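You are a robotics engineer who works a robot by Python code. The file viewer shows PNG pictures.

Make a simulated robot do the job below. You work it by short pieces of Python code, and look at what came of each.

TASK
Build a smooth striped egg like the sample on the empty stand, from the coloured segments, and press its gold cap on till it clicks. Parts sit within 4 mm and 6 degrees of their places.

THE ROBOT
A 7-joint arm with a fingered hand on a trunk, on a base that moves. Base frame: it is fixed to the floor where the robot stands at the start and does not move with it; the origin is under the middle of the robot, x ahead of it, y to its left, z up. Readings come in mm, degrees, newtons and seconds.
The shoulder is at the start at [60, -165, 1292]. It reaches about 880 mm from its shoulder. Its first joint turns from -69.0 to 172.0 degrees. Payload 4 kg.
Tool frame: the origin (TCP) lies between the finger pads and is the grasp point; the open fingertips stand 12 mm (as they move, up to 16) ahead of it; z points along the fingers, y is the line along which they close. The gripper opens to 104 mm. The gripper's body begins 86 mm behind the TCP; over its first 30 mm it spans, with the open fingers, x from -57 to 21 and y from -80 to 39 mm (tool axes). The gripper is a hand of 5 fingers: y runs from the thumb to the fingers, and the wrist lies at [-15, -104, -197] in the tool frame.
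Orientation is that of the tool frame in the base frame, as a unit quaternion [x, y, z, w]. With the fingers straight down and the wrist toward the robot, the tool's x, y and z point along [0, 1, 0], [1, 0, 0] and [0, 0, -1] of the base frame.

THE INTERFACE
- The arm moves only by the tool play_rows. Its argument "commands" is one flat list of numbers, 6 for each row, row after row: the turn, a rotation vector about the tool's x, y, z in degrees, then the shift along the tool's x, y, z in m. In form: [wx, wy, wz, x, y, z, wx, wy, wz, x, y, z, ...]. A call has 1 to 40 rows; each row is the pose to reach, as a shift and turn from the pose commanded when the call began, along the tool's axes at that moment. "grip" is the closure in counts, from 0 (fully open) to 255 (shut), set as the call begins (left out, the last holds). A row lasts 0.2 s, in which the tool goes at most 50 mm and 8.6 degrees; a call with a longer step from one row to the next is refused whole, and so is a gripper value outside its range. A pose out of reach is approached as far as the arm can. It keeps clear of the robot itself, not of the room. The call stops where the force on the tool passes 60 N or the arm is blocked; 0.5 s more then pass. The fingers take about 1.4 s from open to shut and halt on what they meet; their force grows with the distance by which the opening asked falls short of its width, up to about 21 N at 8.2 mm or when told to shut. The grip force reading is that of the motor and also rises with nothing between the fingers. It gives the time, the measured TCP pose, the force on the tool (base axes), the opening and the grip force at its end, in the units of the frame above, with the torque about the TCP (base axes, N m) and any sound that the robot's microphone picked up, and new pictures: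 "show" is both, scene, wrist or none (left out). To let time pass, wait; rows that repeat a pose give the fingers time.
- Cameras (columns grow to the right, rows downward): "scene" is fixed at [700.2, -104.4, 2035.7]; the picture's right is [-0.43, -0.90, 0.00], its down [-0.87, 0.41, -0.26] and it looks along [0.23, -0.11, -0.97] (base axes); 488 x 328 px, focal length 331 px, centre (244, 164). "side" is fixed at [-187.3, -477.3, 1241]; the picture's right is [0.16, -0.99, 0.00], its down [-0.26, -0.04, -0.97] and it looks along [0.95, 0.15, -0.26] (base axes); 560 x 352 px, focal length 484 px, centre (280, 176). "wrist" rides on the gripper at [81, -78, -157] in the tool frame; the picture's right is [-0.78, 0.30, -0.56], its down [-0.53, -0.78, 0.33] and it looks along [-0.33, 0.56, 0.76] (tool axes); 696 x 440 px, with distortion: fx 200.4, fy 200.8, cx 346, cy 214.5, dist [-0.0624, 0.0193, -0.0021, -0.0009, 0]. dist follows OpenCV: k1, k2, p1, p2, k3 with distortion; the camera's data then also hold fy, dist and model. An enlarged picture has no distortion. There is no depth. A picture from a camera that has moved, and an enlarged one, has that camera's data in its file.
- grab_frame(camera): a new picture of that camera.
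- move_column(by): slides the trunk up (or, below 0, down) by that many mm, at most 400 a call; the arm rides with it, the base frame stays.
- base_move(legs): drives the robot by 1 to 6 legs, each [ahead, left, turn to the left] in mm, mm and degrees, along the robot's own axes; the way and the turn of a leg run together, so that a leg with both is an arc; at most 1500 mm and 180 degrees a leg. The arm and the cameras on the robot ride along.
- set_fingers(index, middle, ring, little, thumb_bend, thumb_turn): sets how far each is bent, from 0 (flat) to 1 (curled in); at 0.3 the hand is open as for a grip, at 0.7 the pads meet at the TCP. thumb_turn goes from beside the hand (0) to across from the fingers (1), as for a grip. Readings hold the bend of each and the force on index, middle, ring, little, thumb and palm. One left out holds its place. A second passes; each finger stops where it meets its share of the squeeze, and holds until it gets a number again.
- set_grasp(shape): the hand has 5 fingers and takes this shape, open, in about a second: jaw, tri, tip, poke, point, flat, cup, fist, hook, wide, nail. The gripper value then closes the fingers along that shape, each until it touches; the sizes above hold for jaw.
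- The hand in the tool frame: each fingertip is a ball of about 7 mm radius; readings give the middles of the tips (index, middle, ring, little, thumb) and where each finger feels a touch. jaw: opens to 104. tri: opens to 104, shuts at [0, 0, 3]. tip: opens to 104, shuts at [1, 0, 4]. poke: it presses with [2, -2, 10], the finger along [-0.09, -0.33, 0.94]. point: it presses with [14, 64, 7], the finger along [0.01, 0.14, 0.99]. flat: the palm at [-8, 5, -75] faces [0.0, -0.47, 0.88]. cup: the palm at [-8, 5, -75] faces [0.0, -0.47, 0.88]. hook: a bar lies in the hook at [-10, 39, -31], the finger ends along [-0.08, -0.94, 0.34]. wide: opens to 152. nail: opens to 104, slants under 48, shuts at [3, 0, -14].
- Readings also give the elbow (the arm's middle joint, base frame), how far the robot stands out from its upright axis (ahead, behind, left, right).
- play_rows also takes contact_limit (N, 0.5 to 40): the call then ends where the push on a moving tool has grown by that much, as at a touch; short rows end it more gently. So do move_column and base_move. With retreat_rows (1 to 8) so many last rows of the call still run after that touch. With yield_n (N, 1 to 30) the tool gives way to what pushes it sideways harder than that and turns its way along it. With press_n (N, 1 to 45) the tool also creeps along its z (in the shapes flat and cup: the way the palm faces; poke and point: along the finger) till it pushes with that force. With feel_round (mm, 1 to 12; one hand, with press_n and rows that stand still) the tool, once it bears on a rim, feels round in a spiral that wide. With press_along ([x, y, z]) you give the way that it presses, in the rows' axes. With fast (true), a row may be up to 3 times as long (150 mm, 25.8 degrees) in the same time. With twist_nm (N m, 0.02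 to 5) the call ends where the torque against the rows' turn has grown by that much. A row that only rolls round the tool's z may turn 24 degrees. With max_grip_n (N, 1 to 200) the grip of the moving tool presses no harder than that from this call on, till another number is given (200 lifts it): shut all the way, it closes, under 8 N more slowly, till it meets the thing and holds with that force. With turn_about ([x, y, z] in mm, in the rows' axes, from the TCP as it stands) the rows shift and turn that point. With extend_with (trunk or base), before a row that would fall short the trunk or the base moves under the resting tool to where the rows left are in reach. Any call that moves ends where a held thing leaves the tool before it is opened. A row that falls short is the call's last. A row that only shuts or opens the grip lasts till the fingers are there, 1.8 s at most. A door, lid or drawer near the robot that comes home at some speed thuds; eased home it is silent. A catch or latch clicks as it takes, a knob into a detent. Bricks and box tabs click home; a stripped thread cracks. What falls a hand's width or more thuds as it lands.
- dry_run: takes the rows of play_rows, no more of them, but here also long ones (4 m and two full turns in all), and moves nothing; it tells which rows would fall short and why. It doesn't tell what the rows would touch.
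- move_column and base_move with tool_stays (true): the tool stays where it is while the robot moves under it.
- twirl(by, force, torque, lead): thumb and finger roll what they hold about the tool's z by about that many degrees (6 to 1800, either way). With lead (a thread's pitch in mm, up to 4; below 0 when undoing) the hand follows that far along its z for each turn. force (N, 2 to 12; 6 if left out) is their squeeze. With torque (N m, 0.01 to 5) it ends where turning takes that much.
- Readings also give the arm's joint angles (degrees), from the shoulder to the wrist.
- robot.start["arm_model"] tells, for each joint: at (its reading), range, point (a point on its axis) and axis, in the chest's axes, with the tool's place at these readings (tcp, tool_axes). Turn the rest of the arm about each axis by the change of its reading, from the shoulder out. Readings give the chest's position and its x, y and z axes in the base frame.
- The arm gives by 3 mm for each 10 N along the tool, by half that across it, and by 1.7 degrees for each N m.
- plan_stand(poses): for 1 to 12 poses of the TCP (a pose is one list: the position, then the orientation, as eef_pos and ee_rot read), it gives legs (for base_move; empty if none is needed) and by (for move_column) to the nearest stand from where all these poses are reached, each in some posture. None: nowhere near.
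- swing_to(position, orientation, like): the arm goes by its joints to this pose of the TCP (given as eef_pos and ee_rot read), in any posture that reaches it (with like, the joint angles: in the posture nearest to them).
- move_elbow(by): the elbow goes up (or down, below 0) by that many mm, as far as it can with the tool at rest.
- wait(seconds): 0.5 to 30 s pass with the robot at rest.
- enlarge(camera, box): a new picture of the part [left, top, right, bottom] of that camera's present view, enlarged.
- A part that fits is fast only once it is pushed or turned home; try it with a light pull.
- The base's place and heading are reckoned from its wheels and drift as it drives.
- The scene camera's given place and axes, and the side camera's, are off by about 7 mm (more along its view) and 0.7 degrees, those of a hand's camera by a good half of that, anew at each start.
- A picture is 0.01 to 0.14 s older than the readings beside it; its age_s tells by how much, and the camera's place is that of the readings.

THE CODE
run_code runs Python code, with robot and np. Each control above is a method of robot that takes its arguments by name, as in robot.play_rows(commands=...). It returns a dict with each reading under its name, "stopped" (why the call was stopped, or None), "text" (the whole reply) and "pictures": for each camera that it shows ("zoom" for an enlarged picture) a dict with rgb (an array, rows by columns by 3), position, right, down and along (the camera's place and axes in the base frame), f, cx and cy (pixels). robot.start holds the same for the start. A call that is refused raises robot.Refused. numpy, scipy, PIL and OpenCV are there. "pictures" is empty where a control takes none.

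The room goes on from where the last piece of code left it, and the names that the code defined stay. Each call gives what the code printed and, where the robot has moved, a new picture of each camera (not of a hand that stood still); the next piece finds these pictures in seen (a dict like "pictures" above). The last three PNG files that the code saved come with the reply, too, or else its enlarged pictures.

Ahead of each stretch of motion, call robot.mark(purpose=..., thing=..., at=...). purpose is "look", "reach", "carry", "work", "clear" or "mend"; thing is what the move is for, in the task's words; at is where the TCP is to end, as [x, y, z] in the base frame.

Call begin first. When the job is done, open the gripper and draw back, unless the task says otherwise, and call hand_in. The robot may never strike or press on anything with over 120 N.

Request:
begin()

```text
The code runs in /workdir/runs/start0.
time: 0.0
eef_pos: [334.9, -400.4, 1128.4]
ee_rot: [0.707, 0.707, 0.001, -0.001]
force: [-0.2, 0.1, -0.5]
torque: [-0.02, 0.01, -0.03]
width: 103.8
finger_force: 0.1
shape: jaw
bend: [0.3, 0.3, 0.3, 0.3, 0.3, 0.97]
finger forces: [0.1, 0.0, 0.0, 0.0, 0.0, 0.0]
fingertips: [[5.8, 58.2, 3.8], [-11.7, 59.0, 3.6], [-28.2, 59.0, -0.2], [-43.2, 56.6, -18.7], [-0.6, -58.7, 2.2]]
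joint angles: [10.9, 147.1, -49.6, 132.9, 10.0, 6.0, 113.0]
elbow: [21.4, -362.4, 1567.5]
trunk travel left (down, up): [-787.0, 123.0]
robot x, y, heading: [0.7, 2.0, -0.0]
stands out: [411.0, 240.0, 240.0, 465.0]
chest position: [0.5, -4.7, 1291.2]
chest axes: [[1.0, 0.0, -0.0006], [0.0, 1.0, 0.0034], [0.0006, -0.0034, 1.0]]
at 0 s; pictures: scene, wrist, side
```

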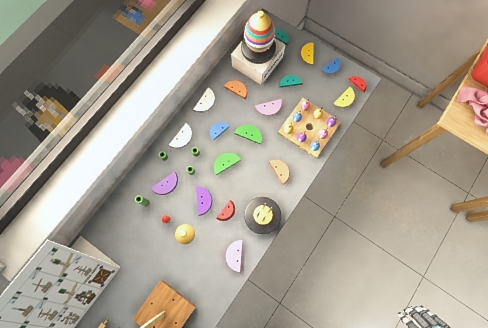

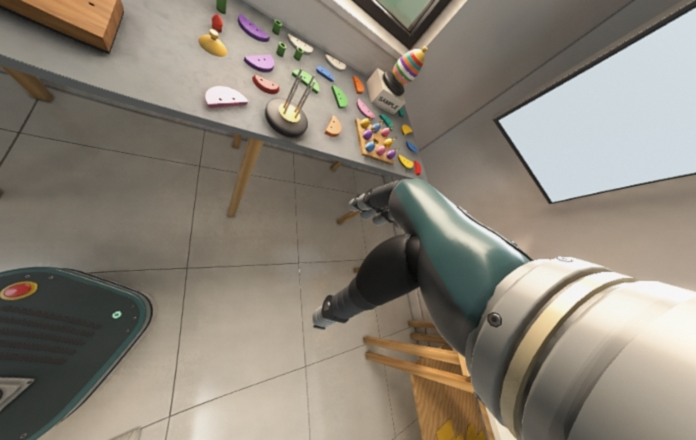

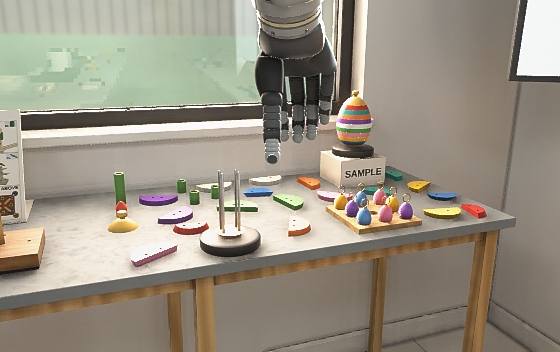

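```python
from PIL import Image
import cv2
print(robot.start.keys())
for k,v in robot.start['pictures'].items():
    print(k,{a:b for a,b in v.items() if a!='rgb'})
print(robot.start['arm_model'])
z1=robot.enlarge(camera='side',box=[315,80,395,190])
z2=robot.enlarge(camera='side',box=[180,160,290,270])
z3=robot.enlarge(camera='scene',box=[120,80,300,280])
print(z1['text'])
```

```text
dict_keys(['stopped', 'text', 'time', 'eef_pos', 'ee_rot', 'force', 'torque', 'width', 'finger_force', 'shape', 'bend', 'finger forces', 'fingertips', 'joint angles', 'elbow', 'trunk travel left (down, up)', 'robot x, y, heading', 'stands out', 'chest position', 'chest axes', 'pictures', 'arm_model'])
scene {'position': array([ 700.2, -104.4, 2035.7]), 'right': array([-0.427 , -0.9043,  0.    ]), 'down': array([-0.8741,  0.4128, -0.2559]), 'along': array([ 0.2314, -0.1093, -0.9667]), 'f': 331.2, 'cx': 244.0, 'cy': 164.0, 'age_s': 0.04}
wrist {'position': array([ 258.4, -319.4, 1287.9]), 'right': array([ 0.2955, -0.7768,  0.556 ]), 'down': array([-0.7767, -0.5342, -0.3338]), 'along': array([ 0.5564, -0.3332, -0.7612]), 'f': 200.4, 'cx': 346.0, 'cy': 214.5, 'fy': 200.8, 'dist': array([-0.0624,  0.0193, -0.0021, -0.0009,  0.    ]), 'model': 'radial', 'age_s': 0.041}
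side {'position': array([-187.3, -477.3, 1241. ]), 'right': array([ 0.1583, -0.9874,  0.    ]), 'down': array([-0.256 , -0.041 , -0.9658]), 'along': array([ 0.9536,  0.1529, -0.2592]), 'f': 483.6, 'cx': 280.0, 'cy': 176.0, 'age_s': 0.051}
{'at': [10.86, 147.05, -49.56, 132.9, 10.0, 5.98, 113.0], 'range': [[-66.0, 170.0], [-23.0, 147.0], [-147.0, 147.0], [2.0, 144.0], [-164.0, 164.0], [-115.0, 115.0], [-172.0, 172.0]], 'point': [[59.2, -90.6, 0.3], [59.2, -160.6, 0.5], [43.0, -215.8, 84.7], [19.6, -357.4, 275.6], [91.7, -384.3, 205.2], [229.2, -406.1, 38.0], [262.3, -406.4, -5.9]], 'axis': [[0.0, -1.0, 0.0034], [-0.982, -0.0006, -0.189], [-0.1586, -0.5411, 0.8259], [0.6807, 0.546, 0.4885], [0.6319, -0.1002, -0.7685], [0.7347, 0.3933, 0.5528], [0.6028, -0.0045, -0.7979]], 'slides': [False, False, False, False, False, False, False], 'tcp': [333.9, -392.2, -159.2], 'tool_axes': [[0.0004, 1.0, -0.0053], [1.0, -0.0004, 0.0012], [0.0012, -0.0053, -1.0]]}
3.20 times; it has an f, cx and cy of its own
at 0 s; pictures: 002_zoom.png, 003_zoom.png, 004_zoom.png
```

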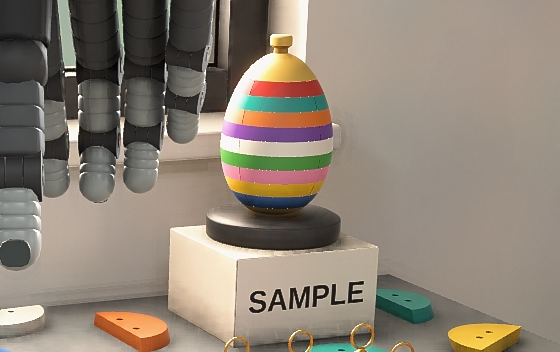

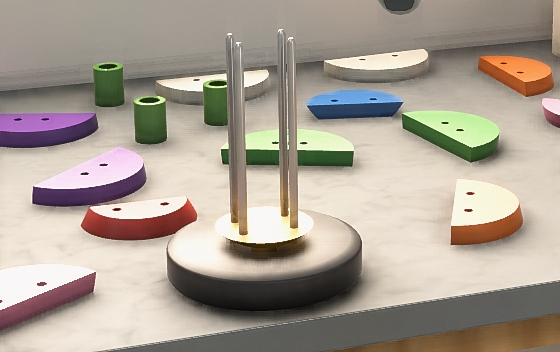

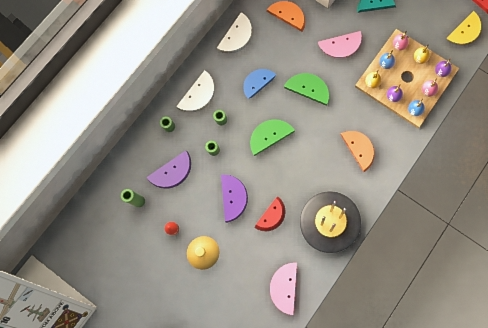

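```python
import os,pickle
print(os.getcwd())
def zoom(cam,box):
    r=robot.enlarge(camera=cam,box=[int(b) for b in box]); return r['pictures']['zoom']
z=zoom('scene',[200,150,281,204])
print({a:b for a,b in z.items() if a!='rgb'}, z['rgb'].shape)
def mosaic(cam,box,S=6):
    base=robot.start['pictures'][cam]
    H,W=base['rgb'].shape[:2]
    tw,th=W//S,H//S
    out=np.zeros(((box[3]-box[1])*S,(box[2]-box[0])*S,3),np.float32); wt=np.zeros(out.shape[:2],np.float32)
    info=None
    for y in range(box[1],box[3],th-4):
        for x in range(box[0],box[2],tw-4):
            x0=min(x,W-tw);y0=min(y,H-th)
            z=zoom(cam,[x0,y0,x0+tw,y0+th])
            if info is None:
                info={k:z[k] for k in ['position','right','down','along']}
                info['f']=base['f']*S; info['cx']=(base['cx']-box[0])*S; info['cy']=(base['cy']-box[1])*S
            s=info['f']/z['f']
            # pixel-centre convention: continuous coordinate = index+0.5
            M=np.array([[s,0,(0.5-z['cx'])*s+info['cx']-0.5],[0,s,(0.5-z['cy'])*s+info['cy']-0.5]])
            im=cv2.warpAffine(z['rgb'].astype(np.float32),M,(out.shape[1],out.shape[0]),flags=cv2.INTER_CUBIC,borderMode=cv2.BORDER_CONSTANT)
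            w=np.zeros(z['rgb'].shape[:2],np.float32); w[3:-3,3:-3]=1
            w=cv2.warpAffine(w,M,(out.shape[1],out.shape[0]))
            out+=im*w[...,None]; wt+=w
    info['rgb']=np.clip(out/np.maximum(wt,1e-6)[...,None],0,255).astype(np.uint8)
    return info
import time
t=time.time()
MS=mosaic('scene',[120,0,390,290])
print(time.time()-t)
Image.fromarray(MS['rgb']).save('ms.png')
```

```text
/workdir/runs/start0
{'position': array([ 700.2, -104.4, 2035.7]), 'right': array([-0.427 , -0.9043,  0.    ]), 'down': array([-0.8741,  0.4128, -0.2559]), 'along': array([ 0.2314, -0.1093, -0.9667]), 'f': 1995.2, 'cx': 265.1, 'cy': 85.7, 'age_s': 0.04} (328, 488, 3)
16.49456238746643
at 0 s; pictures: ms.png
```

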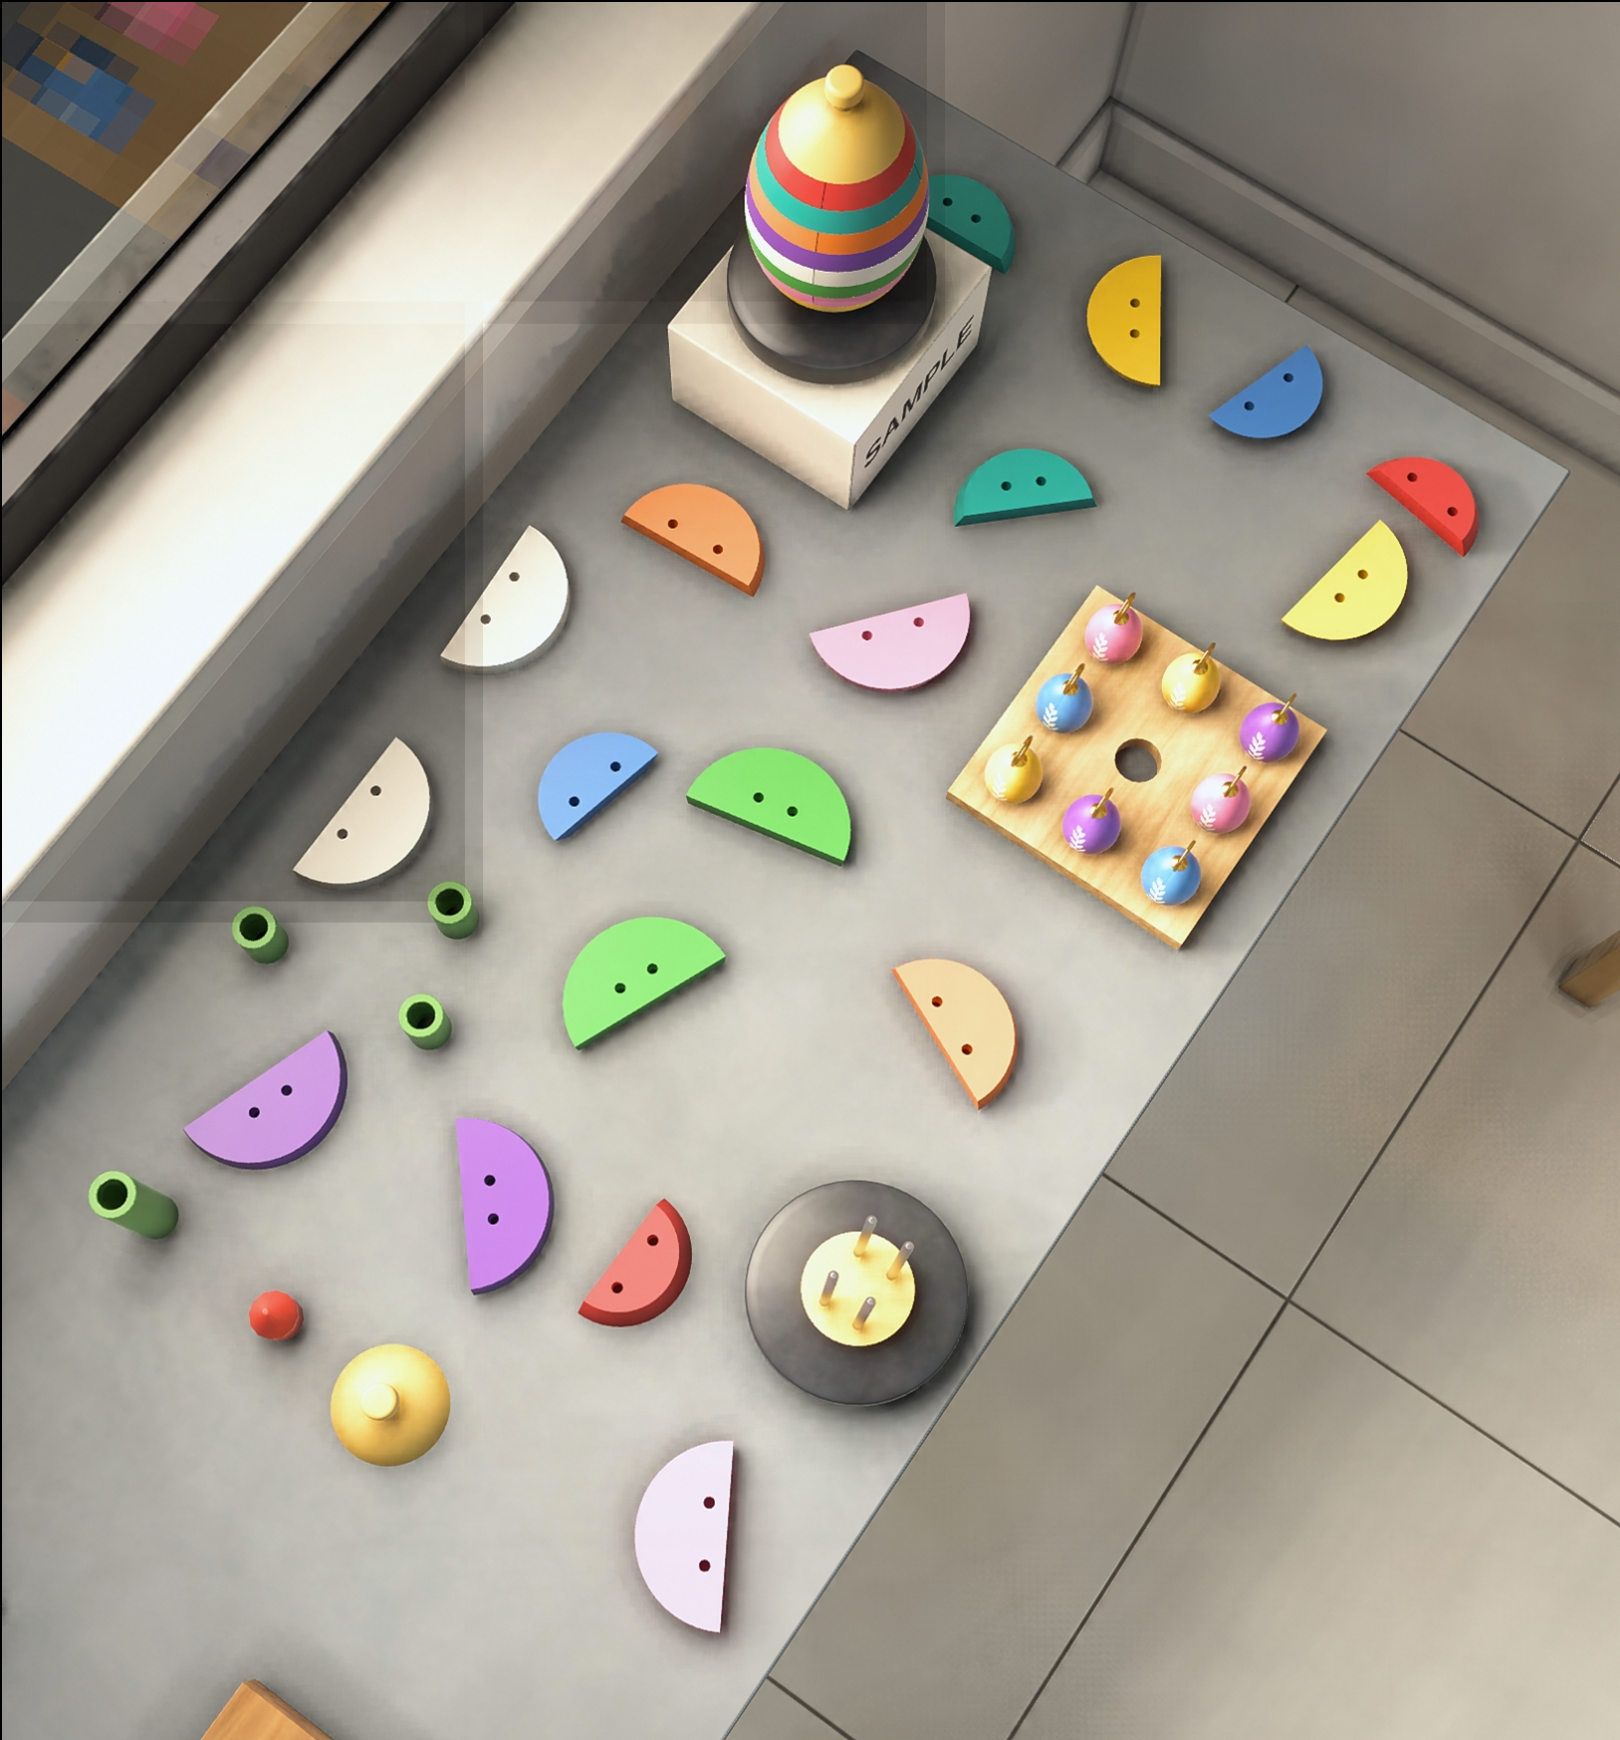

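```python
MD=mosaic('side',[90,80,520,290])
Image.fromarray(MD['rgb'][:, :1400]).save('md1.png')
Image.fromarray(MD['rgb'][:, 1200:]).save('md2.png')
```

```text
at 0 s; pictures: md1.png, md2.png
```

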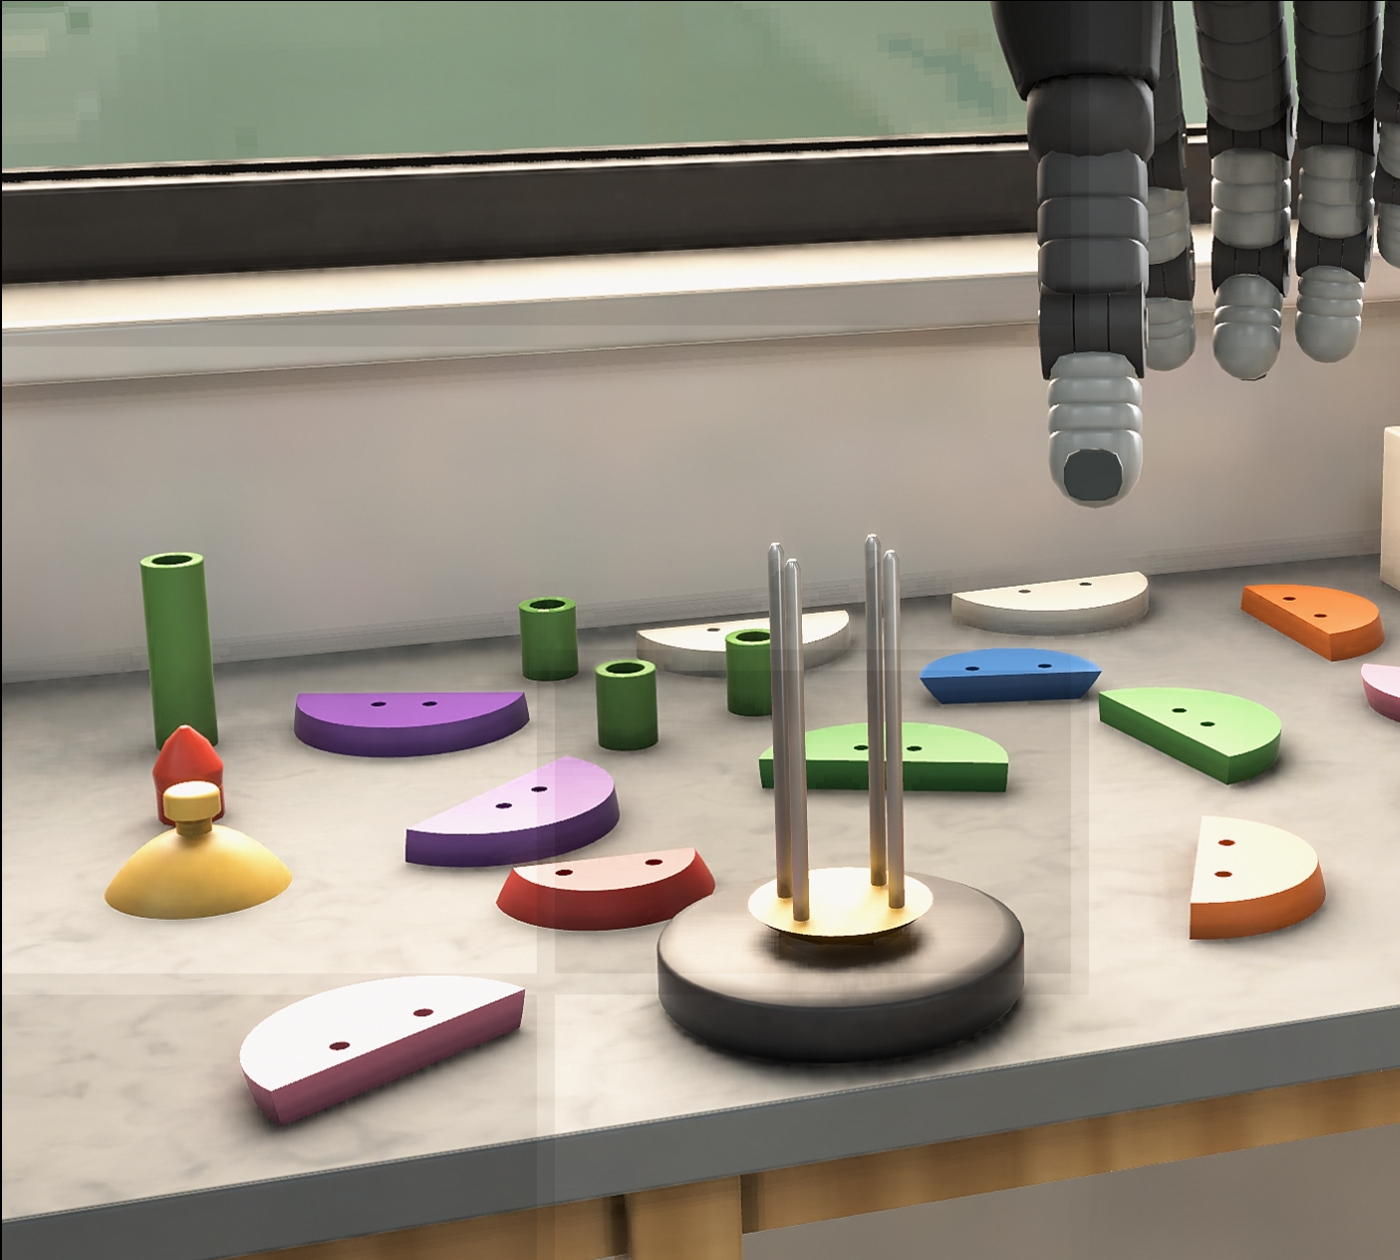

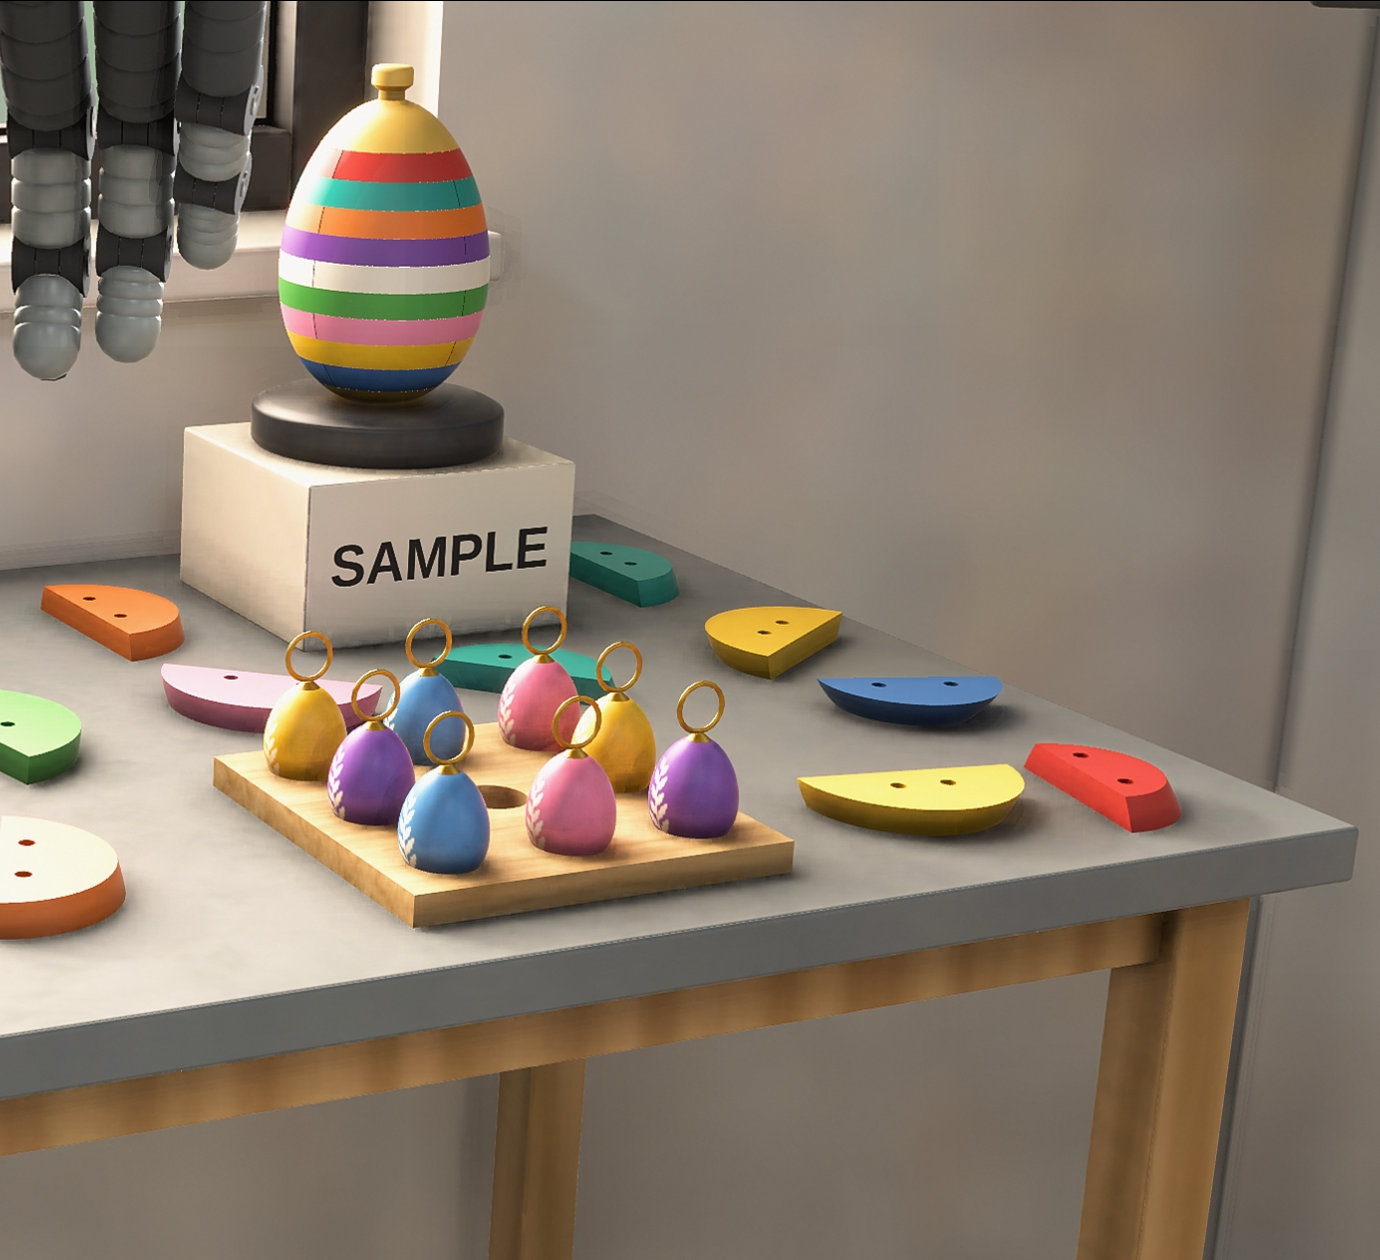

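```python
W0=[]
for b in ([190,0,330,88],[240,55,380,143],[320,40,460,180]):
    z=zoom('wrist',b); W0.append(z); print({a:b for a,b in z.items() if a!='rgb'}, z['rgb'].shape)
```

```text
{'position': array([ 258.4, -319.4, 1287.9]), 'right': array([ 0.2955, -0.7768,  0.556 ]), 'down': array([-0.7767, -0.5342, -0.3338]), 'along': array([ 0.5564, -0.3332, -0.7612]), 'f': 931.6, 'cx': 764.7, 'cy': 1038.4, 'age_s': 0.041} (441, 696, 3)
{'position': array([ 258.4, -319.4, 1287.9]), 'right': array([ 0.2955, -0.7768,  0.556 ]), 'down': array([-0.7767, -0.5342, -0.3338]), 'along': array([ 0.5564, -0.3332, -0.7612]), 'f': 947.3, 'cx': 524.6, 'cy': 780.3, 'age_s': 0.041} (441, 696, 3)
{'position': array([ 258.4, -319.4, 1287.9]), 'right': array([ 0.2955, -0.7768,  0.556 ]), 'down': array([-0.7767, -0.5342, -0.3338]), 'along': array([ 0.5564, -0.3332, -0.7612]), 'f': 600.1, 'cx': 209.2, 'cy': 543.6, 'age_s': 0.041} (441, 696, 3)
at 0 s; pictures: 050_zoom.png, 051_zoom.png, 052_zoom.png
```

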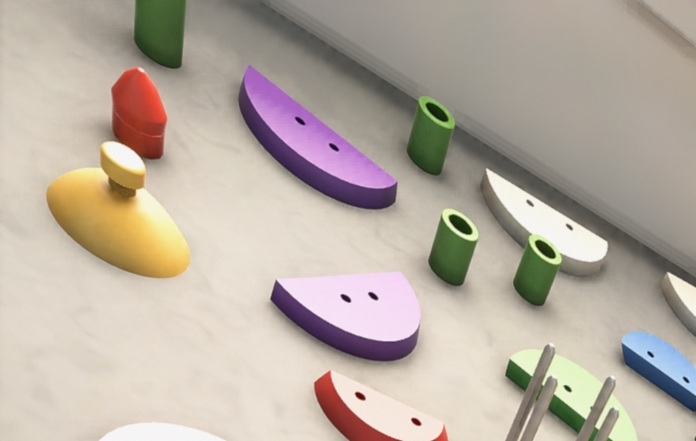

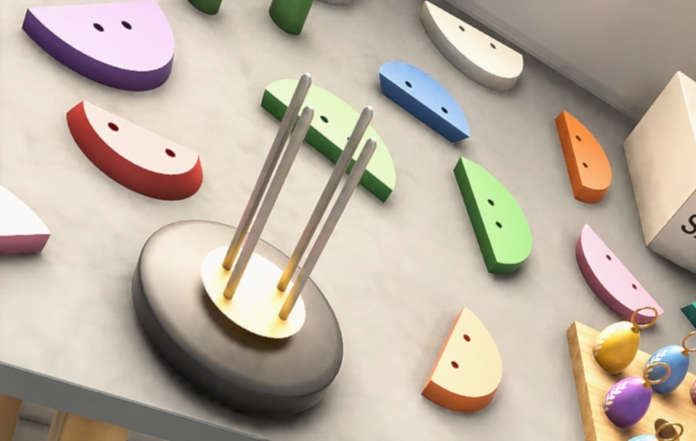

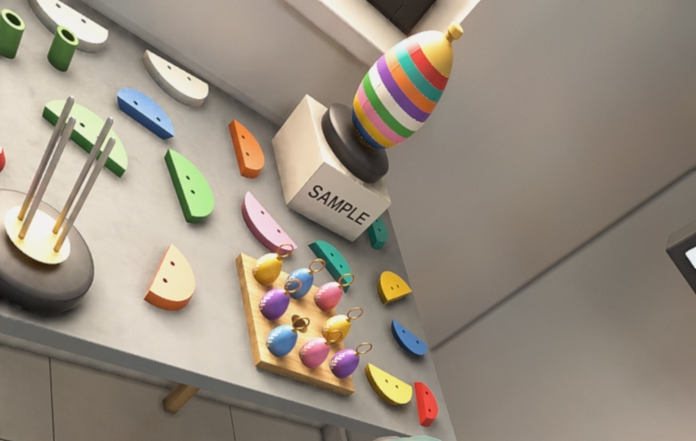

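```python
from scipy.spatial.transform import Rotation as Rot
from scipy.optimize import least_squares
np.set_printoptions(precision=2,suppress=True,linewidth=160)
def dark_c(pic,u,v,r=9,ry=None):
    g=pic['rgb'].astype(float).max(2); ry=ry or r
    for it in range(3):
        x0,y0=int(round(u))-r,int(round(v))-ry
        p=g[y0:y0+2*ry+1,x0:x0+2*r+1]
        bg=np.median(np.r_[p[0],p[-1],p[:,0],p[:,-1]]); lo=p.min()
        w=np.clip((bg-p)/(bg-lo)*2.0-0.4,0,1)
        yy,xx=np.mgrid[:p.shape[0],:p.shape[1]]
        u=x0+(w*xx).sum()/w.sum(); v=y0+(w*yy).sum()/w.sum()
    return np.array([u+0.5,v+0.5])
Sx={'blue1':[(574,801),(615,766)],'blue2':[(1249,406),(1288,378)],'yellow1':[(1339,597),(1362,574)],'yellow2':[(1134,333),(1135,303)],
'pink1':[(704,1565),(709,1502)],'pink2':[(867,635),(918,622)],'green1':[(620,988),(652,968)],'green2':[(758,797),(792,811)],
'white1':[(342,833),(376,790)],'white2':[(485,619),(514,576)],'purple1':[(493,1219),(489,1180)],'purple2':[(254,1112),(286,1090)],
'orange1':[(967,1049),(937,1001)],'orange2':[(672,523),(717,549)],'teal1':[(1006,486),(1041,481)],'teal2':[(947,202),(976,218)],
'red1':[(617,1287),(652,1240)],'red2':[(1412,477),(1452,511)]}
Dx={'blue1':[(972,668),(1045,665)],'blue2':[(2078,684),(2150,683)],'yellow1':[(2098,785),(2148,782)],'yellow2':[(1964,632),(1981,622)],
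'pink1':[(339,1045),(423,1012)],'pink2':[(1431,677),None],'green1':[(861,747),(914,748)],'green2':[(1179,710),(1207,724)],
'white1':[(713,629),None],'white2':[(1024,591),(1085,584)],'purple1':[(504,805),(539,789)],'purple2':[(378,704),(430,703)],
'orange1':[(1223,874),(1226,842)],'orange2':[(1289,598),(1320,615)],'teal1':[(1705,656),None],'teal2':[(1806,553),(1830,563)],
'red1':[(564,872),(654,862)],'red2':[(2280,755),(2325,781)]}
obs=[] # (picname, pointname, uv)
PIC={'S':MS,'D':MD,'W0a':W0[0],'W0b':W0[1],'W0c':W0[2]}
for k in Sx:
    for i in (0,1):
        obs.append(('S',f'{k}_{i}',dark_c(MS,*Sx[k][i])))
        if Dx[k][i]: obs.append(('D',f'{k}_{i}',dark_c(MD,*Dx[k][i],r=12,ry=5)))
for pn,d in {'W0a':{'purple2_0':(300,121),'purple2_1':(334,147),'purple1_0':(346,298),'purple1_1':(373,296),'red1_0':(360,396),'red1_1':(416,421),'white1_0':(530,202),'white1_1':(569,227)},
 'W0b':{'blue1_0':(408,84),'blue1_1':(444,110),'green2_0':(491,202),'green2_1':(498,224),'orange1_0':(455,365),'orange1_1':(466,338),'pink2_0':(607,262),'pink2_1':(634,286),'orange2_0':(577,138),'orange2_1':(585,165),'green1_0':(325,119)}}.items():
    for k,uv in d.items(): obs.append((pn,k,dark_c(PIC[pn],*uv,r=6)))
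# rod tips (A far-left, B near-left, C far-right, D near-right)
for k,s,d,w in [('rA',(833,1275),(775,544),(306,75)),('rB',(870,1301),(792,560),(309,108)),('rC',(872,1220),(872,535),(369,108)),('rD',(909,1246),(890,551),(372,141))]:
    obs+= [('S',k,np.array(s)+.5),('D',k,np.array(d)+.5),('W0b',k,np.array(w)+.5)]
def ray(pic,uv):
    d=pic['right']*(uv[0]-pic['cx'])/pic['f']+pic['down']*(uv[1]-pic['cy'])/pic['f']+pic['along']
    return pic['position'],d/np.linalg.norm(d)
def proj(pic,P):
    d=np.asarray(P,float)-pic['position']; z=d@pic['along']
    return np.stack([pic['cx']+pic['f']*(d@pic['right'])/z,pic['cy']+pic['f']*(d@pic['down'])/z],-1)
def tri(rs):
    A=np.zeros((3,3));b=np.zeros(3)
    for o,d in rs:
        M=np.eye(3)-np.outer(d,d);A+=M;b+=M@o
    return np.linalg.solve(A,b)
def onz(pic,uv,z):
    o,d=ray(pic,uv); return o+d*(z-o[2])/d[2]
names=sorted(set(o[1] for o in obs))
P0={}
for n in names:
    rs=[ray(PIC[p],uv) for p,k,uv in obs if k==n]
    if len(rs)>1: P0[n]=tri(rs); print(n,len(rs),P0[n])
```

```text
blue1_0 3 [1143.66 -189.79  822.69]
blue1_1 3 [1154.19 -223.61  821.21]
blue2_0 2 [1209.14 -718.51  829.14]
blue2_1 2 [1216.75 -753.26  829.04]
green1_0 3 [1017.59 -165.96  822.92]
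green1_1 2 [1020.52 -187.06  829.48]
green2_0 3 [1095.43 -298.72  822.9 ]
green2_1 3 [1077.54 -314.37  822.88]
orange1_0 3 [ 888.94 -345.46  823.19]
orange1_1 3 [ 924.27 -342.3   823.21]
orange2_0 3 [1295.94 -329.3   822.69]
orange2_1 3 [1265.97 -348.73  822.85]
pink1_0 2 [679.38 -65.41 827.13]
pink1_1 2 [710.51 -82.82 827.29]
pink2_0 3 [1167.51 -411.73  823.24]
pink2_1 2 [1168.93 -453.44  813.76]
purple1_0 3 [917.87 -36.03 822.91]
purple1_1 3 [940.54 -43.37 822.84]
purple2_0 3 [1041.87   72.37  822.75]
purple2_1 3 [1046.29   48.95  822.81]
rA 3 [ 785.58 -195.89  977.88]
rB 3 [ 764.94 -207.83  977.84]
rC 3 [ 802.91 -227.22  978.24]
rD 3 [ 781.98 -239.03  977.97]
red1_0 3 [847.3  -87.7  823.08]
red1_1 3 [ 864.2  -119.05  823.09]
red2_0 2 [1115.86 -792.17  828.17]
red2_1 2 [1082.45 -803.86  827.89]
teal1_0 2 [1225.31 -541.49  829.9 ]
teal2_0 2 [1437.59 -603.73  831.48]
teal2_1 2 [1417.42 -615.76  831.24]
white1_0 3 [1187.01  -46.13  824.22]
white1_1 2 [1213.94  -80.21  811.78]
white2_0 2 [1283.3  -185.81  831.96]
white2_1 2 [1303.43 -215.32  831.86]
yellow1_0 2 [1059.65 -704.43  828.06]
yellow1_1 2 [1067.94 -726.79  827.94]
yellow2_0 2 [1291.01 -673.7   830.05]
yellow2_1 2 [1311.81 -685.12  830.11]
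at 0 s; pictures: none, as the robot has not moved
```

```python
def adj(pic,p):
    R=np.stack([pic['right'],pic['down'],pic['along']],1)
    u,_,vt=np.linalg.svd(R); R=u@vt
    R2=R@Rot.from_rotvec(np.radians(p[3:6])).as_matrix()
    q=dict(pic); q['position']=pic['position']+R@p[:3]; q['right'],q['down'],q['along']=R2.T; return q
# corner points (top face) in scene mosaic and side mosaic
Sc={'blue1':[(556,839),(657,752)],'blue2':[(1209,416),(1308,345)],'yellow1':[(1282,619),(1381,520)],'yellow2':[(1160,384),(1161,255)],
'pink1':[(720,1632),(733,1441)],'pink2':[(809,633),(967,593)],'green1':[(576,1046),(725,956)],'green2':[(687,795),(845,860)],
'white1':[(293,870),(396,737)],'white2':[(441,656),(529,526)],'purple1':[(471,1290),(456,1119)],'purple2':[(184,1128),(328,1031)],
'orange1':[(979,1100),(897,968)],'orange2':[(624,514),(752,585)],'teal1':[(962,514),(1090,499)],'teal2':[None,(1001,256)],
'red1':[(592,1303),(660,1205)],'red2':[(1376,467),(1466,541)]}
obs=[o for o in obs if not (o[0]=='D' and o[1] in('green1_1',))]
cams=['S','D','W']
pn=[n for n in names]
def init(n):
    if n in P0 and n[0]=='r' and len(n)==2: return P0[n]
    uv=[o[2] for o in obs if o[0]=='S' and o[1]==n][0]; return onz(MS,uv,823)
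x0=np.r_[np.zeros(18),823,978,np.concatenate([init(n)[:2] for n in pn])]
def unpack(x):
    C={c:x[6*i:6*i+6] for i,c in enumerate(cams)}
    P={n:np.r_[x[20+2*i:22+2*i],x[19] if len(n)==2 else x[18]] for i,n in enumerate(pn)}
    return C,P
def res(x):
    C,P=unpack(x); pc={k:adj(v,C[k[0]]) for k,v in PIC.items()}
    r=[(proj(pc[p],P[k])-uv)/(0.5 if len(k)>2 else 1.5) for p,k,uv in obs]
    r+= [C['S']/[4,4,7,.4,.4,.4],C['D']/[4,4,7,.4,.4,.4],C['W']/[2.5,2.5,4,.25,.25,.25]]
    return np.concatenate(r)
s=least_squares(res,x0,loss='soft_l1'); C0,P1=unpack(s.x); print(C0, s.x[18:20], np.sqrt(np.mean(s.fun**2)), np.abs(s.fun).max())
PC={k:adj(v,C0[k[0]]) for k,v in PIC.items()}
zt=s.x[18]
e0=onz(PC['S'],(725,1738),zt-14);e1=onz(PC['S'],(1568,470),zt-14);e2=onz(PC['S'],(858,50),zt-14);print('edge',e0,e1,e2,np.degrees(np.arctan2(*(e1-e0)[1::-1])))
for k in Sx:
    h0,h1=P1[k+'_0'],P1[k+'_1']; m=(h0+h1)/2; a=(h1-h0)/np.linalg.norm(h1-h0); n=np.array([-a[1],a[0],0])
    cs=[onz(PC['S'],np.array(c)+.5,zt)-m for c in Sc[k] if c]
    print(k,m,'holes %.1f'%np.linalg.norm(h1-h0),'ang %.1f'%np.degrees(np.arctan2(a[1],a[0])),[np.array([c@a,c@n]) for c in cs])
for a,b in ['AB','CD','AC','BD']: d=P1['r'+b]-P1['r'+a]; print(a,b,np.linalg.norm(d),np.degrees(np.arctan2(d[1],d[0])))
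print(np.mean([P1['r'+a] for a in 'ABCD'],0))
```

```text
{'S': array([ 0.38,  0.08,  0.37,  0.08, -0.18, -0.14]), 'D': array([ 1.03,  2.99,  1.71, -0.28,  0.47, -0.26]), 'W': array([ 0.18, -0.68, -2.88,  0.19,  0.17,  0.04])} [815.48 972.56] 0.9816791173392683 7.073010318776909
edge [591.14 -38.21 801.48] [1089.51 -911.12  801.48] [1605.91 -618.28  801.48] -60.27647530535656
blue1 [1158.85 -209.05  815.48] holes 35.9 ang -72.7 [array([-43.51, -11.72]), array([ 44.87, -10.96])]
blue2 [1224.34 -746.55  815.48] holes 36.0 ang -77.7 [array([-44.79,  10.38]), array([45.87, 10.37])]
yellow1 [1072.64 -725.2   815.48] holes 24.1 ang -69.8 [array([-50.62,  16.51]), array([51.8 , 16.56])]
yellow2 [1314.65 -689.95  815.48] holes 24.2 ang -28.8 [array([-50.86, -18.73]), array([ 51.44, -18.28])]
pink1 [699.66 -77.07 815.48] holes 35.9 ang -29.2 [array([-54.64, -12.19]), array([ 54.47, -11.8 ])]
pink2 [1175.33 -433.63  815.48] holes 35.9 ang -99.3 [array([-54.33,  11.75]), array([55.67, 10.83])]
green1 [1027.74 -179.49  815.48] holes 23.9 ang -82.9 [array([-55.06, -17.79]), array([ 55.62, -17.89])]
green2 [1096.1  -309.59  815.48] holes 24.0 ang -138.8 [array([-54.96, -17.22]), array([ 56.73, -16.87])]
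white1 [1206.57  -62.18  815.48] holes 36.1 ang -59.4 [array([-55.64,  10.77]), array([55.35, 11.02])]
white2 [1307.27 -205.31  815.48] holes 36.2 ang -55.8 [array([-55.57,  10.61]), array([54.79, 11.08])]
purple1 [936.78 -40.25 815.48] holes 24.0 ang -18.0 [array([-54.03,  17.2 ]), array([52.87, 17.16])]
purple2 [1052.31   60.6   815.48] holes 24.0 ang -79.0 [array([-52.64,  17.17]), array([53.87, 16.49])]
orange1 [ 914.92 -347.06  815.48] holes 35.8 ang 5.0 [array([-49.65,  10.24]), array([49.28, 10.17])]
orange2 [1292.55 -342.72  815.48] holes 36.0 ang -147.0 [array([-49.66, -11.23]), array([ 51.83, -10.15])]
teal1 [1233.73 -561.57  815.48] holes 24.0 ang -106.4 [array([-45.15, -16.53]), array([ 42.74, -18.69])]
teal2 [1443.59 -620.08  815.48] holes 24.0 ang -149.7 [array([ 43.57, -15.62])]
red1 [ 863.01 -104.25  815.48] holes 36.0 ang -61.5 [array([-34.53,   6.39]), array([37.96,  9.21])]
red2 [1108.56 -808.67  815.48] holes 35.9 ang -161.1 [array([-39.53, -11.59]), array([39.44, -9.8 ])]
A B 23.991890870827504 -149.95792488982875
C D 24.34000855739516 -150.7063859238126
A C 36.17575226850387 -60.531994322607694
B D 35.86298836212325 -61.08991014651788
[ 789.93 -219.02  972.56]
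at 0 s; pictures: none, as the robot has not moved
```

```python
S_,D_=PC['S'],PC['D']
ang=np.radians(-60.4); U=np.array([np.cos(ang),np.sin(ang),0]); V=np.array([-np.sin(ang),np.cos(ang),0]); Z=np.array([0,0,1.])
V0=e0@V
def uvz(P): P=np.asarray(P); return np.array([P@U,P@V-V0,P[2]])
def xyz(u,v,z): return U*u+V*(v+V0)+Z*z
def T2(s,d):
    P=tri([ray(S_,np.array(s)+.5),ray(D_,np.array(d)+.5)]); return P, np.r_[proj(S_,P)-s,proj(D_,P)-d]
for n,s_,d_ in [('tablecorner',(1568,470),(2557,828)),('backcorner',(858,50),(1795,515)),('box FL top',(852,446),(1510,486)),('box FR top',(991,268),(1774,463)),('box BL top',(668,326),(1385,428)),('box FL bot',(849,509),(1505,650)),
  ('sample knob',(844,83),(1593,68)),('cap knob',(379,1398),(191,790)),('tube tall',(112,1194),(172,559)),('tube a',(254,928),(547,604)),('tube b',(421,1016),(625,667)),('tube c',(450,903),(753,636)),('redtip',(268,1311),(185,726)),
  ('tray FL',(1181,944),(1613,897)),('tray FR',(1327,730),(1993,842)),('tray BL',(947,794),(1414,759)),('ring',(1292,698),(1901,680)),('rodA base',(827,1301),(785,895)),('rodB base',(861,1326),(801,918)),('rodD base',(897,1275),(897,905)),('rodC base',(860,1252),(878,883))]:
    P,r=T2(s_,d_); print(n,P,uvz(P),r)
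# thickness from vertical edges in side picture
for n,st,dt,db in [('green2',(845,860),(1228,756),(1229,784)),('purple1',(471,1290),(406,831),(406,862)),('green1',(576,1046),(759,759),(760,787))]:
    P,_=T2(st,dt); o,d=ray(D_,np.array(db)+.5); t=np.linalg.norm((P-o)[:2])/np.linalg.norm(d[:2]); print(n,P[2],(o+d*t)[2])
def lineU(s,d):
    A=[];b=[]
    for pic,uv in((S_,s),(D_,d)):
        o,dd=ray(pic,uv); n=np.cross(dd,U); A.append([n@V,n@Z]); b.append(n@o)
    x=np.linalg.solve(A,b); return x[0]-V0,x[1]
print('sill top',lineU((0,897),(0,330)),lineU((400,420),(900,281)))
z=zoom('wrist',[290,160,510,340])
```

```text
tablecorner [1089.5  -912.52  800.04] [1331.58    1.47  800.04] [ 0.92  0.29 -0.17  0.77]
backcorner [1606.09 -618.72  800.45] [1331.29  595.76  800.45] [0.37 0.6  0.68 0.43]
box FL top [1271.52 -447.62  890.47] [1017.26  389.37  890.47] [ 2.21 -0.77 -2.02  1.29]
box FR top [1349.59 -585.93  890.94] [1176.09  388.93  890.94] [0.3  0.64 0.77 0.4 ]
box BL top [1401.15 -375.68  890.36] [1018.74  537.61  890.36] [0.58 0.44 0.39 0.53]
box FL bot [1272.44 -449.61  802.96] [1019.45  389.18  802.96] [0.71 0.34 0.17 0.6 ]
sample knob [1374.84 -480.66 1093.72] [1097.03  462.88 1093.72] [ 1.18 -0.01 -0.32  0.83]
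cap knob [851.05  65.18 842.28] [363.69 277.06 842.28] [-0.29  1.43  2.3   0.45]
tube tall [1018.44  153.66  890.6 ] [369.44 466.32 890.6 ] [0.65 0.34 0.23 0.5 ]
tube a [1153.55   25.69  837.62] [547.45 520.58 837.62] [0.76 0.25 0.05 0.54]
tube b [1056.2   -47.4   837.96] [562.92 399.83 837.96] [0.77 0.24 0.   0.55]
tube c [1116.13  -92.05  837.87] [631.34 429.89 837.87] [0.42 0.58 0.65 0.48]
redtip [926.19 105.28 842.74] [365.94 362.21 842.74] [0.12 0.94 1.31 0.48]
tray FL [ 900.46 -503.6   814.69] [882.66  39.08 814.69] [0.02 0.82 1.4  0.24]
tray FR [ 988.68 -659.93  815.05] [1062.15   38.57  815.05] [0.07 0.75 1.23 0.24]
tray BL [1055.21 -414.95  814.39] [882.01 217.42 814.39] [ 1.17  0.   -0.67  0.81]
ring [1001.22 -620.05  879.9 ] [1033.68   69.17  879.9 ] [-1.42  1.64  3.59 -0.63]
rodA base [ 790.56 -198.55  838.14] [563.13  94.2  838.14] [-0.34  1.31  2.37  0.22]
rodB base [ 768.64 -210.52  838.54] [562.71  69.23 838.54] [-0.24  1.22  2.19  0.25]
rodD base [ 786.5  -242.67  838.84] [599.48  68.87 838.84] [-1.03  1.91  3.85 -0.07]
rodC base [ 808.58 -229.4   837.96] [598.85  94.63 837.96] [-0.15  1.11  1.92  0.27]
green2 815.8232371202724 802.3563858408829
purple1 814.6455609036777 800.979074214156
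green1 815.2933458675944 802.0258173939717
sill top (np.float64(593.8404821935749), np.float64(978.9600581822949)) (np.float64(594.6403127022543), np.float64(978.5224594447064))
at 0 s; pictures: 053_zoom.png
```

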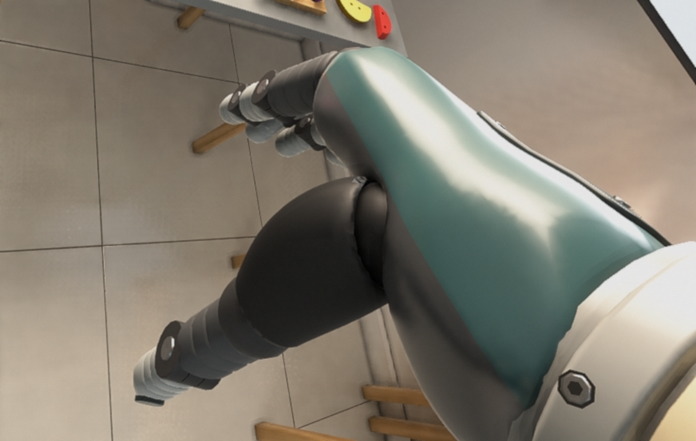

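```python
AM=robot.start['arm_model']
q0=np.array(AM['at']); QR=np.array(AM['range'],float); JP=np.array(AM['point']); JA=np.array(AM['axis']); JA/=np.linalg.norm(JA,axis=1)[:,None]
TCP0=np.array(AM['tcp']); RT0=np.array(AM['tool_axes']).T
def rodr(a,t):
    K=np.array([[0,-a[2],a[1]],[a[2],0,-a[0]],[-a[1],a[0],0]]); return np.eye(3)+np.sin(t)*K+(1-np.cos(t))*K@K
def fk(q):
    R=np.eye(3);t=np.zeros(3);ps=[];ax=[]
    for i in range(7):
        p=R@JP[i]+t;a=R@JA[i];ps.append(p);ax.append(a)
        Ri=rodr(a,np.radians(q[i]-q0[i])); R=Ri@R; t=Ri@(t-p)+p
    return R@TCP0+t,R@RT0,np.array(ps),np.array(ax)
mid=QR.mean(1); half=(QR[:,1]-QR[:,0])/2
def ik(p,R,q,n=60):
    q=np.array(q,float)
    for it in range(n):
        pp,RR,ps,ax=fk(q)
        e=np.r_[(p-pp)/300,Rot.from_matrix(R@RR.T).as_rotvec()]
        J=np.r_[np.cross(ax,pp-ps).T/300,ax.T]
        Ji=J.T@np.linalg.inv(J@J.T+1e-3*np.eye(6))
        g=-((q-mid)/half)**5*0.15
        dq=Ji@e+(np.eye(7)-Ji@J)@g*(it<n-10)
        dq*=min(1,0.35/max(np.abs(dq).max(),1e-9))
        q=np.clip(q+np.degrees(dq),QR[:,0],QR[:,1])
    pp,RR,ps,ax=fk(q)
    return q,np.linalg.norm(p-pp)+300*np.linalg.norm(Rot.from_matrix(R@RR.T).as_rotvec()),ps
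RAD={'blue':45,'yellow':51.3,'pink':55,'green':56,'white':55.6,'purple':53.6,'orange':50,'teal':44.5,'red':38}
WIDE={'blue','pink','white','orange','red'}
SEG={}
for k in Sx:
    h0,h1=P1[k+'_0'],P1[k+'_1']; m=(h0+h1)/2; a=(h1-h0)/np.linalg.norm(h1-h0); n=np.array([-a[1],a[0],0])
    c=[onz(S_,np.array(c)+.5,zt)-m for c in Sc[k] if c][0]
    if c@n>0: n=-n
    off=12 if k[:-1] in WIDE else 18
    SEG[k]=dict(c=m-n*off,n=n,off=off,R=RAD[k[:-1]])
    print(k,uvz(SEG[k]['c']),'n ang (table frame, U=0,V=90) %.0f'%np.degrees(np.arctan2(n@V,n@U)))
def Rdown(x):
    x=np.array(x,float); x/=np.linalg.norm(x); z=-Z; return np.stack([x,np.cross(z,x),z],1)
def Rz(a): return rodr(Z,np.radians(a))
def chest(bu,bv,hd,cz): return xyz(bu,bv,cz),Rz(hd)
seeds=[q0,[60,60,-60,80,0,0,100],[30,40,0,80,-60,0,60],[60,100,-90,70,60,0,0]]
def reach(P,R,ch):
    c,Rc=ch; best=None
    for s in seeds:
        q,e,ps=ik(Rc.T@(P-c),Rc.T@R,s,40)
        m=np.min(np.minimum(q-QR[:,0],QR[:,1]-q))
        if e<3 and (best is None or m>best[0]): best=(m,q,(Rc@ps[3]+c))
    return best
ST=np.mean([P1['r'+a] for a in 'ABCD'],0); print(uvz(ST))
ch=chest(740,-280,29.6,1200)
for ya in range(0,360,45):
    y=U*np.cos(np.radians(ya))+V*np.sin(np.radians(ya)); R=Rdown(np.cross(y,-Z))
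    for zz in (900,1000):
        b=reach(np.r_[ST[:2],zz],R,ch); print(ya,zz,None if b is None else (round(b[0]),b[1].round(),uvz(b[2]).round()))
```

```text
blue1 [751.61 397.51 815.48] n ang (table frame, U=0,V=90) 78
blue2 [1257.43  212.14  815.48] n ang (table frame, U=0,V=90) -107
yellow1 [1163.33   97.09  815.48] n ang (table frame, U=0,V=90) -99
yellow2 [1258.69  291.84  815.48] n ang (table frame, U=0,V=90) 122
pink1 [418.82  64.9  815.48] n ang (table frame, U=0,V=90) 121
pink2 [965.13 321.97 815.48] n ang (table frame, U=0,V=90) -129
green1 [656.81 293.22 815.48] n ang (table frame, U=0,V=90) 67
green2 [792.97 301.41 815.48] n ang (table frame, U=0,V=90) 12
white1 [649.84 535.28 815.48] n ang (table frame, U=0,V=90) -89
white2 [823.26 552.1  815.48] n ang (table frame, U=0,V=90) -85
purple1 [485.58 312.83 815.48] n ang (table frame, U=0,V=90) -48
purple2 [472.84 466.85 815.48] n ang (table frame, U=0,V=90) -109
orange1 [742.78 133.97 815.48] n ang (table frame, U=0,V=90) -25
orange2 [924.46 458.76 815.48] n ang (table frame, U=0,V=90) 3
teal1 [1084.72  287.73  815.48] n ang (table frame, U=0,V=90) 44
teal2 [1234.21  453.57  815.48] n ang (table frame, U=0,V=90) 1
red1 [517.16 215.77 815.48] n ang (table frame, U=0,V=90) -91
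red2 [1238.91   71.57  815.48] n ang (table frame, U=0,V=90) -11
[580.61  83.54 972.56]
0 900 None
0 1000 None
45 900 (8, array([  94.,  -15., -110.,  100.,   77., -103.,  160.]), array([ 796.,  103., 1216.]))
45 1000 (9, array([ 115.,  -14., -106.,  103.,   95.,  -98.,  157.]), array([ 798.,   76., 1332.]))
90 900 (19, array([  87.,   -1., -107.,  117.,   48.,  -96.,  122.]), array([ 874.,  118., 1175.]))
90 1000 (22, array([ 107.,   -1., -102.,  120.,   67.,  -91.,  123.]), array([ 873.,  104., 1298.]))
135 900 (21, array([ 49.,  14., -74., 123.,  29., -87.,  46.]), array([965.,  35., 985.]))
135 1000 (18, array([ 74.,  14., -77., 126.,  49., -88.,  60.]), array([ 963.,  102., 1110.]))
180 900 (31, array([ 60.,  20., -78., 113.,  66., -64.,  -3.]), array([ 999.,   65., 1043.]))
180 1000 (28, array([ 68.,  18., -69., 116.,  76., -74.,   2.]), array([ 986.,   89., 1086.]))
225 900 (35, array([ 83.,  12., -99.,  95., -64.,  59., 116.]), array([ 954.,  113., 1158.]))
225 1000 (36, array([ 89.,  13., -89.,  97., 119., -68., -57.]), array([ 960.,  115., 1195.]))
270 900 (22, array([ 79.,  -1., -94.,  78., -64.,  91.,  78.]), array([ 875.,  112., 1135.]))
270 1000 (22, array([ 95.,  -1., -96.,  81., -48.,  91.,  79.]), array([ 877.,  118., 1227.]))
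315 900 None
315 1000 None
at 0 s; pictures: none, as the robot has not moved
```

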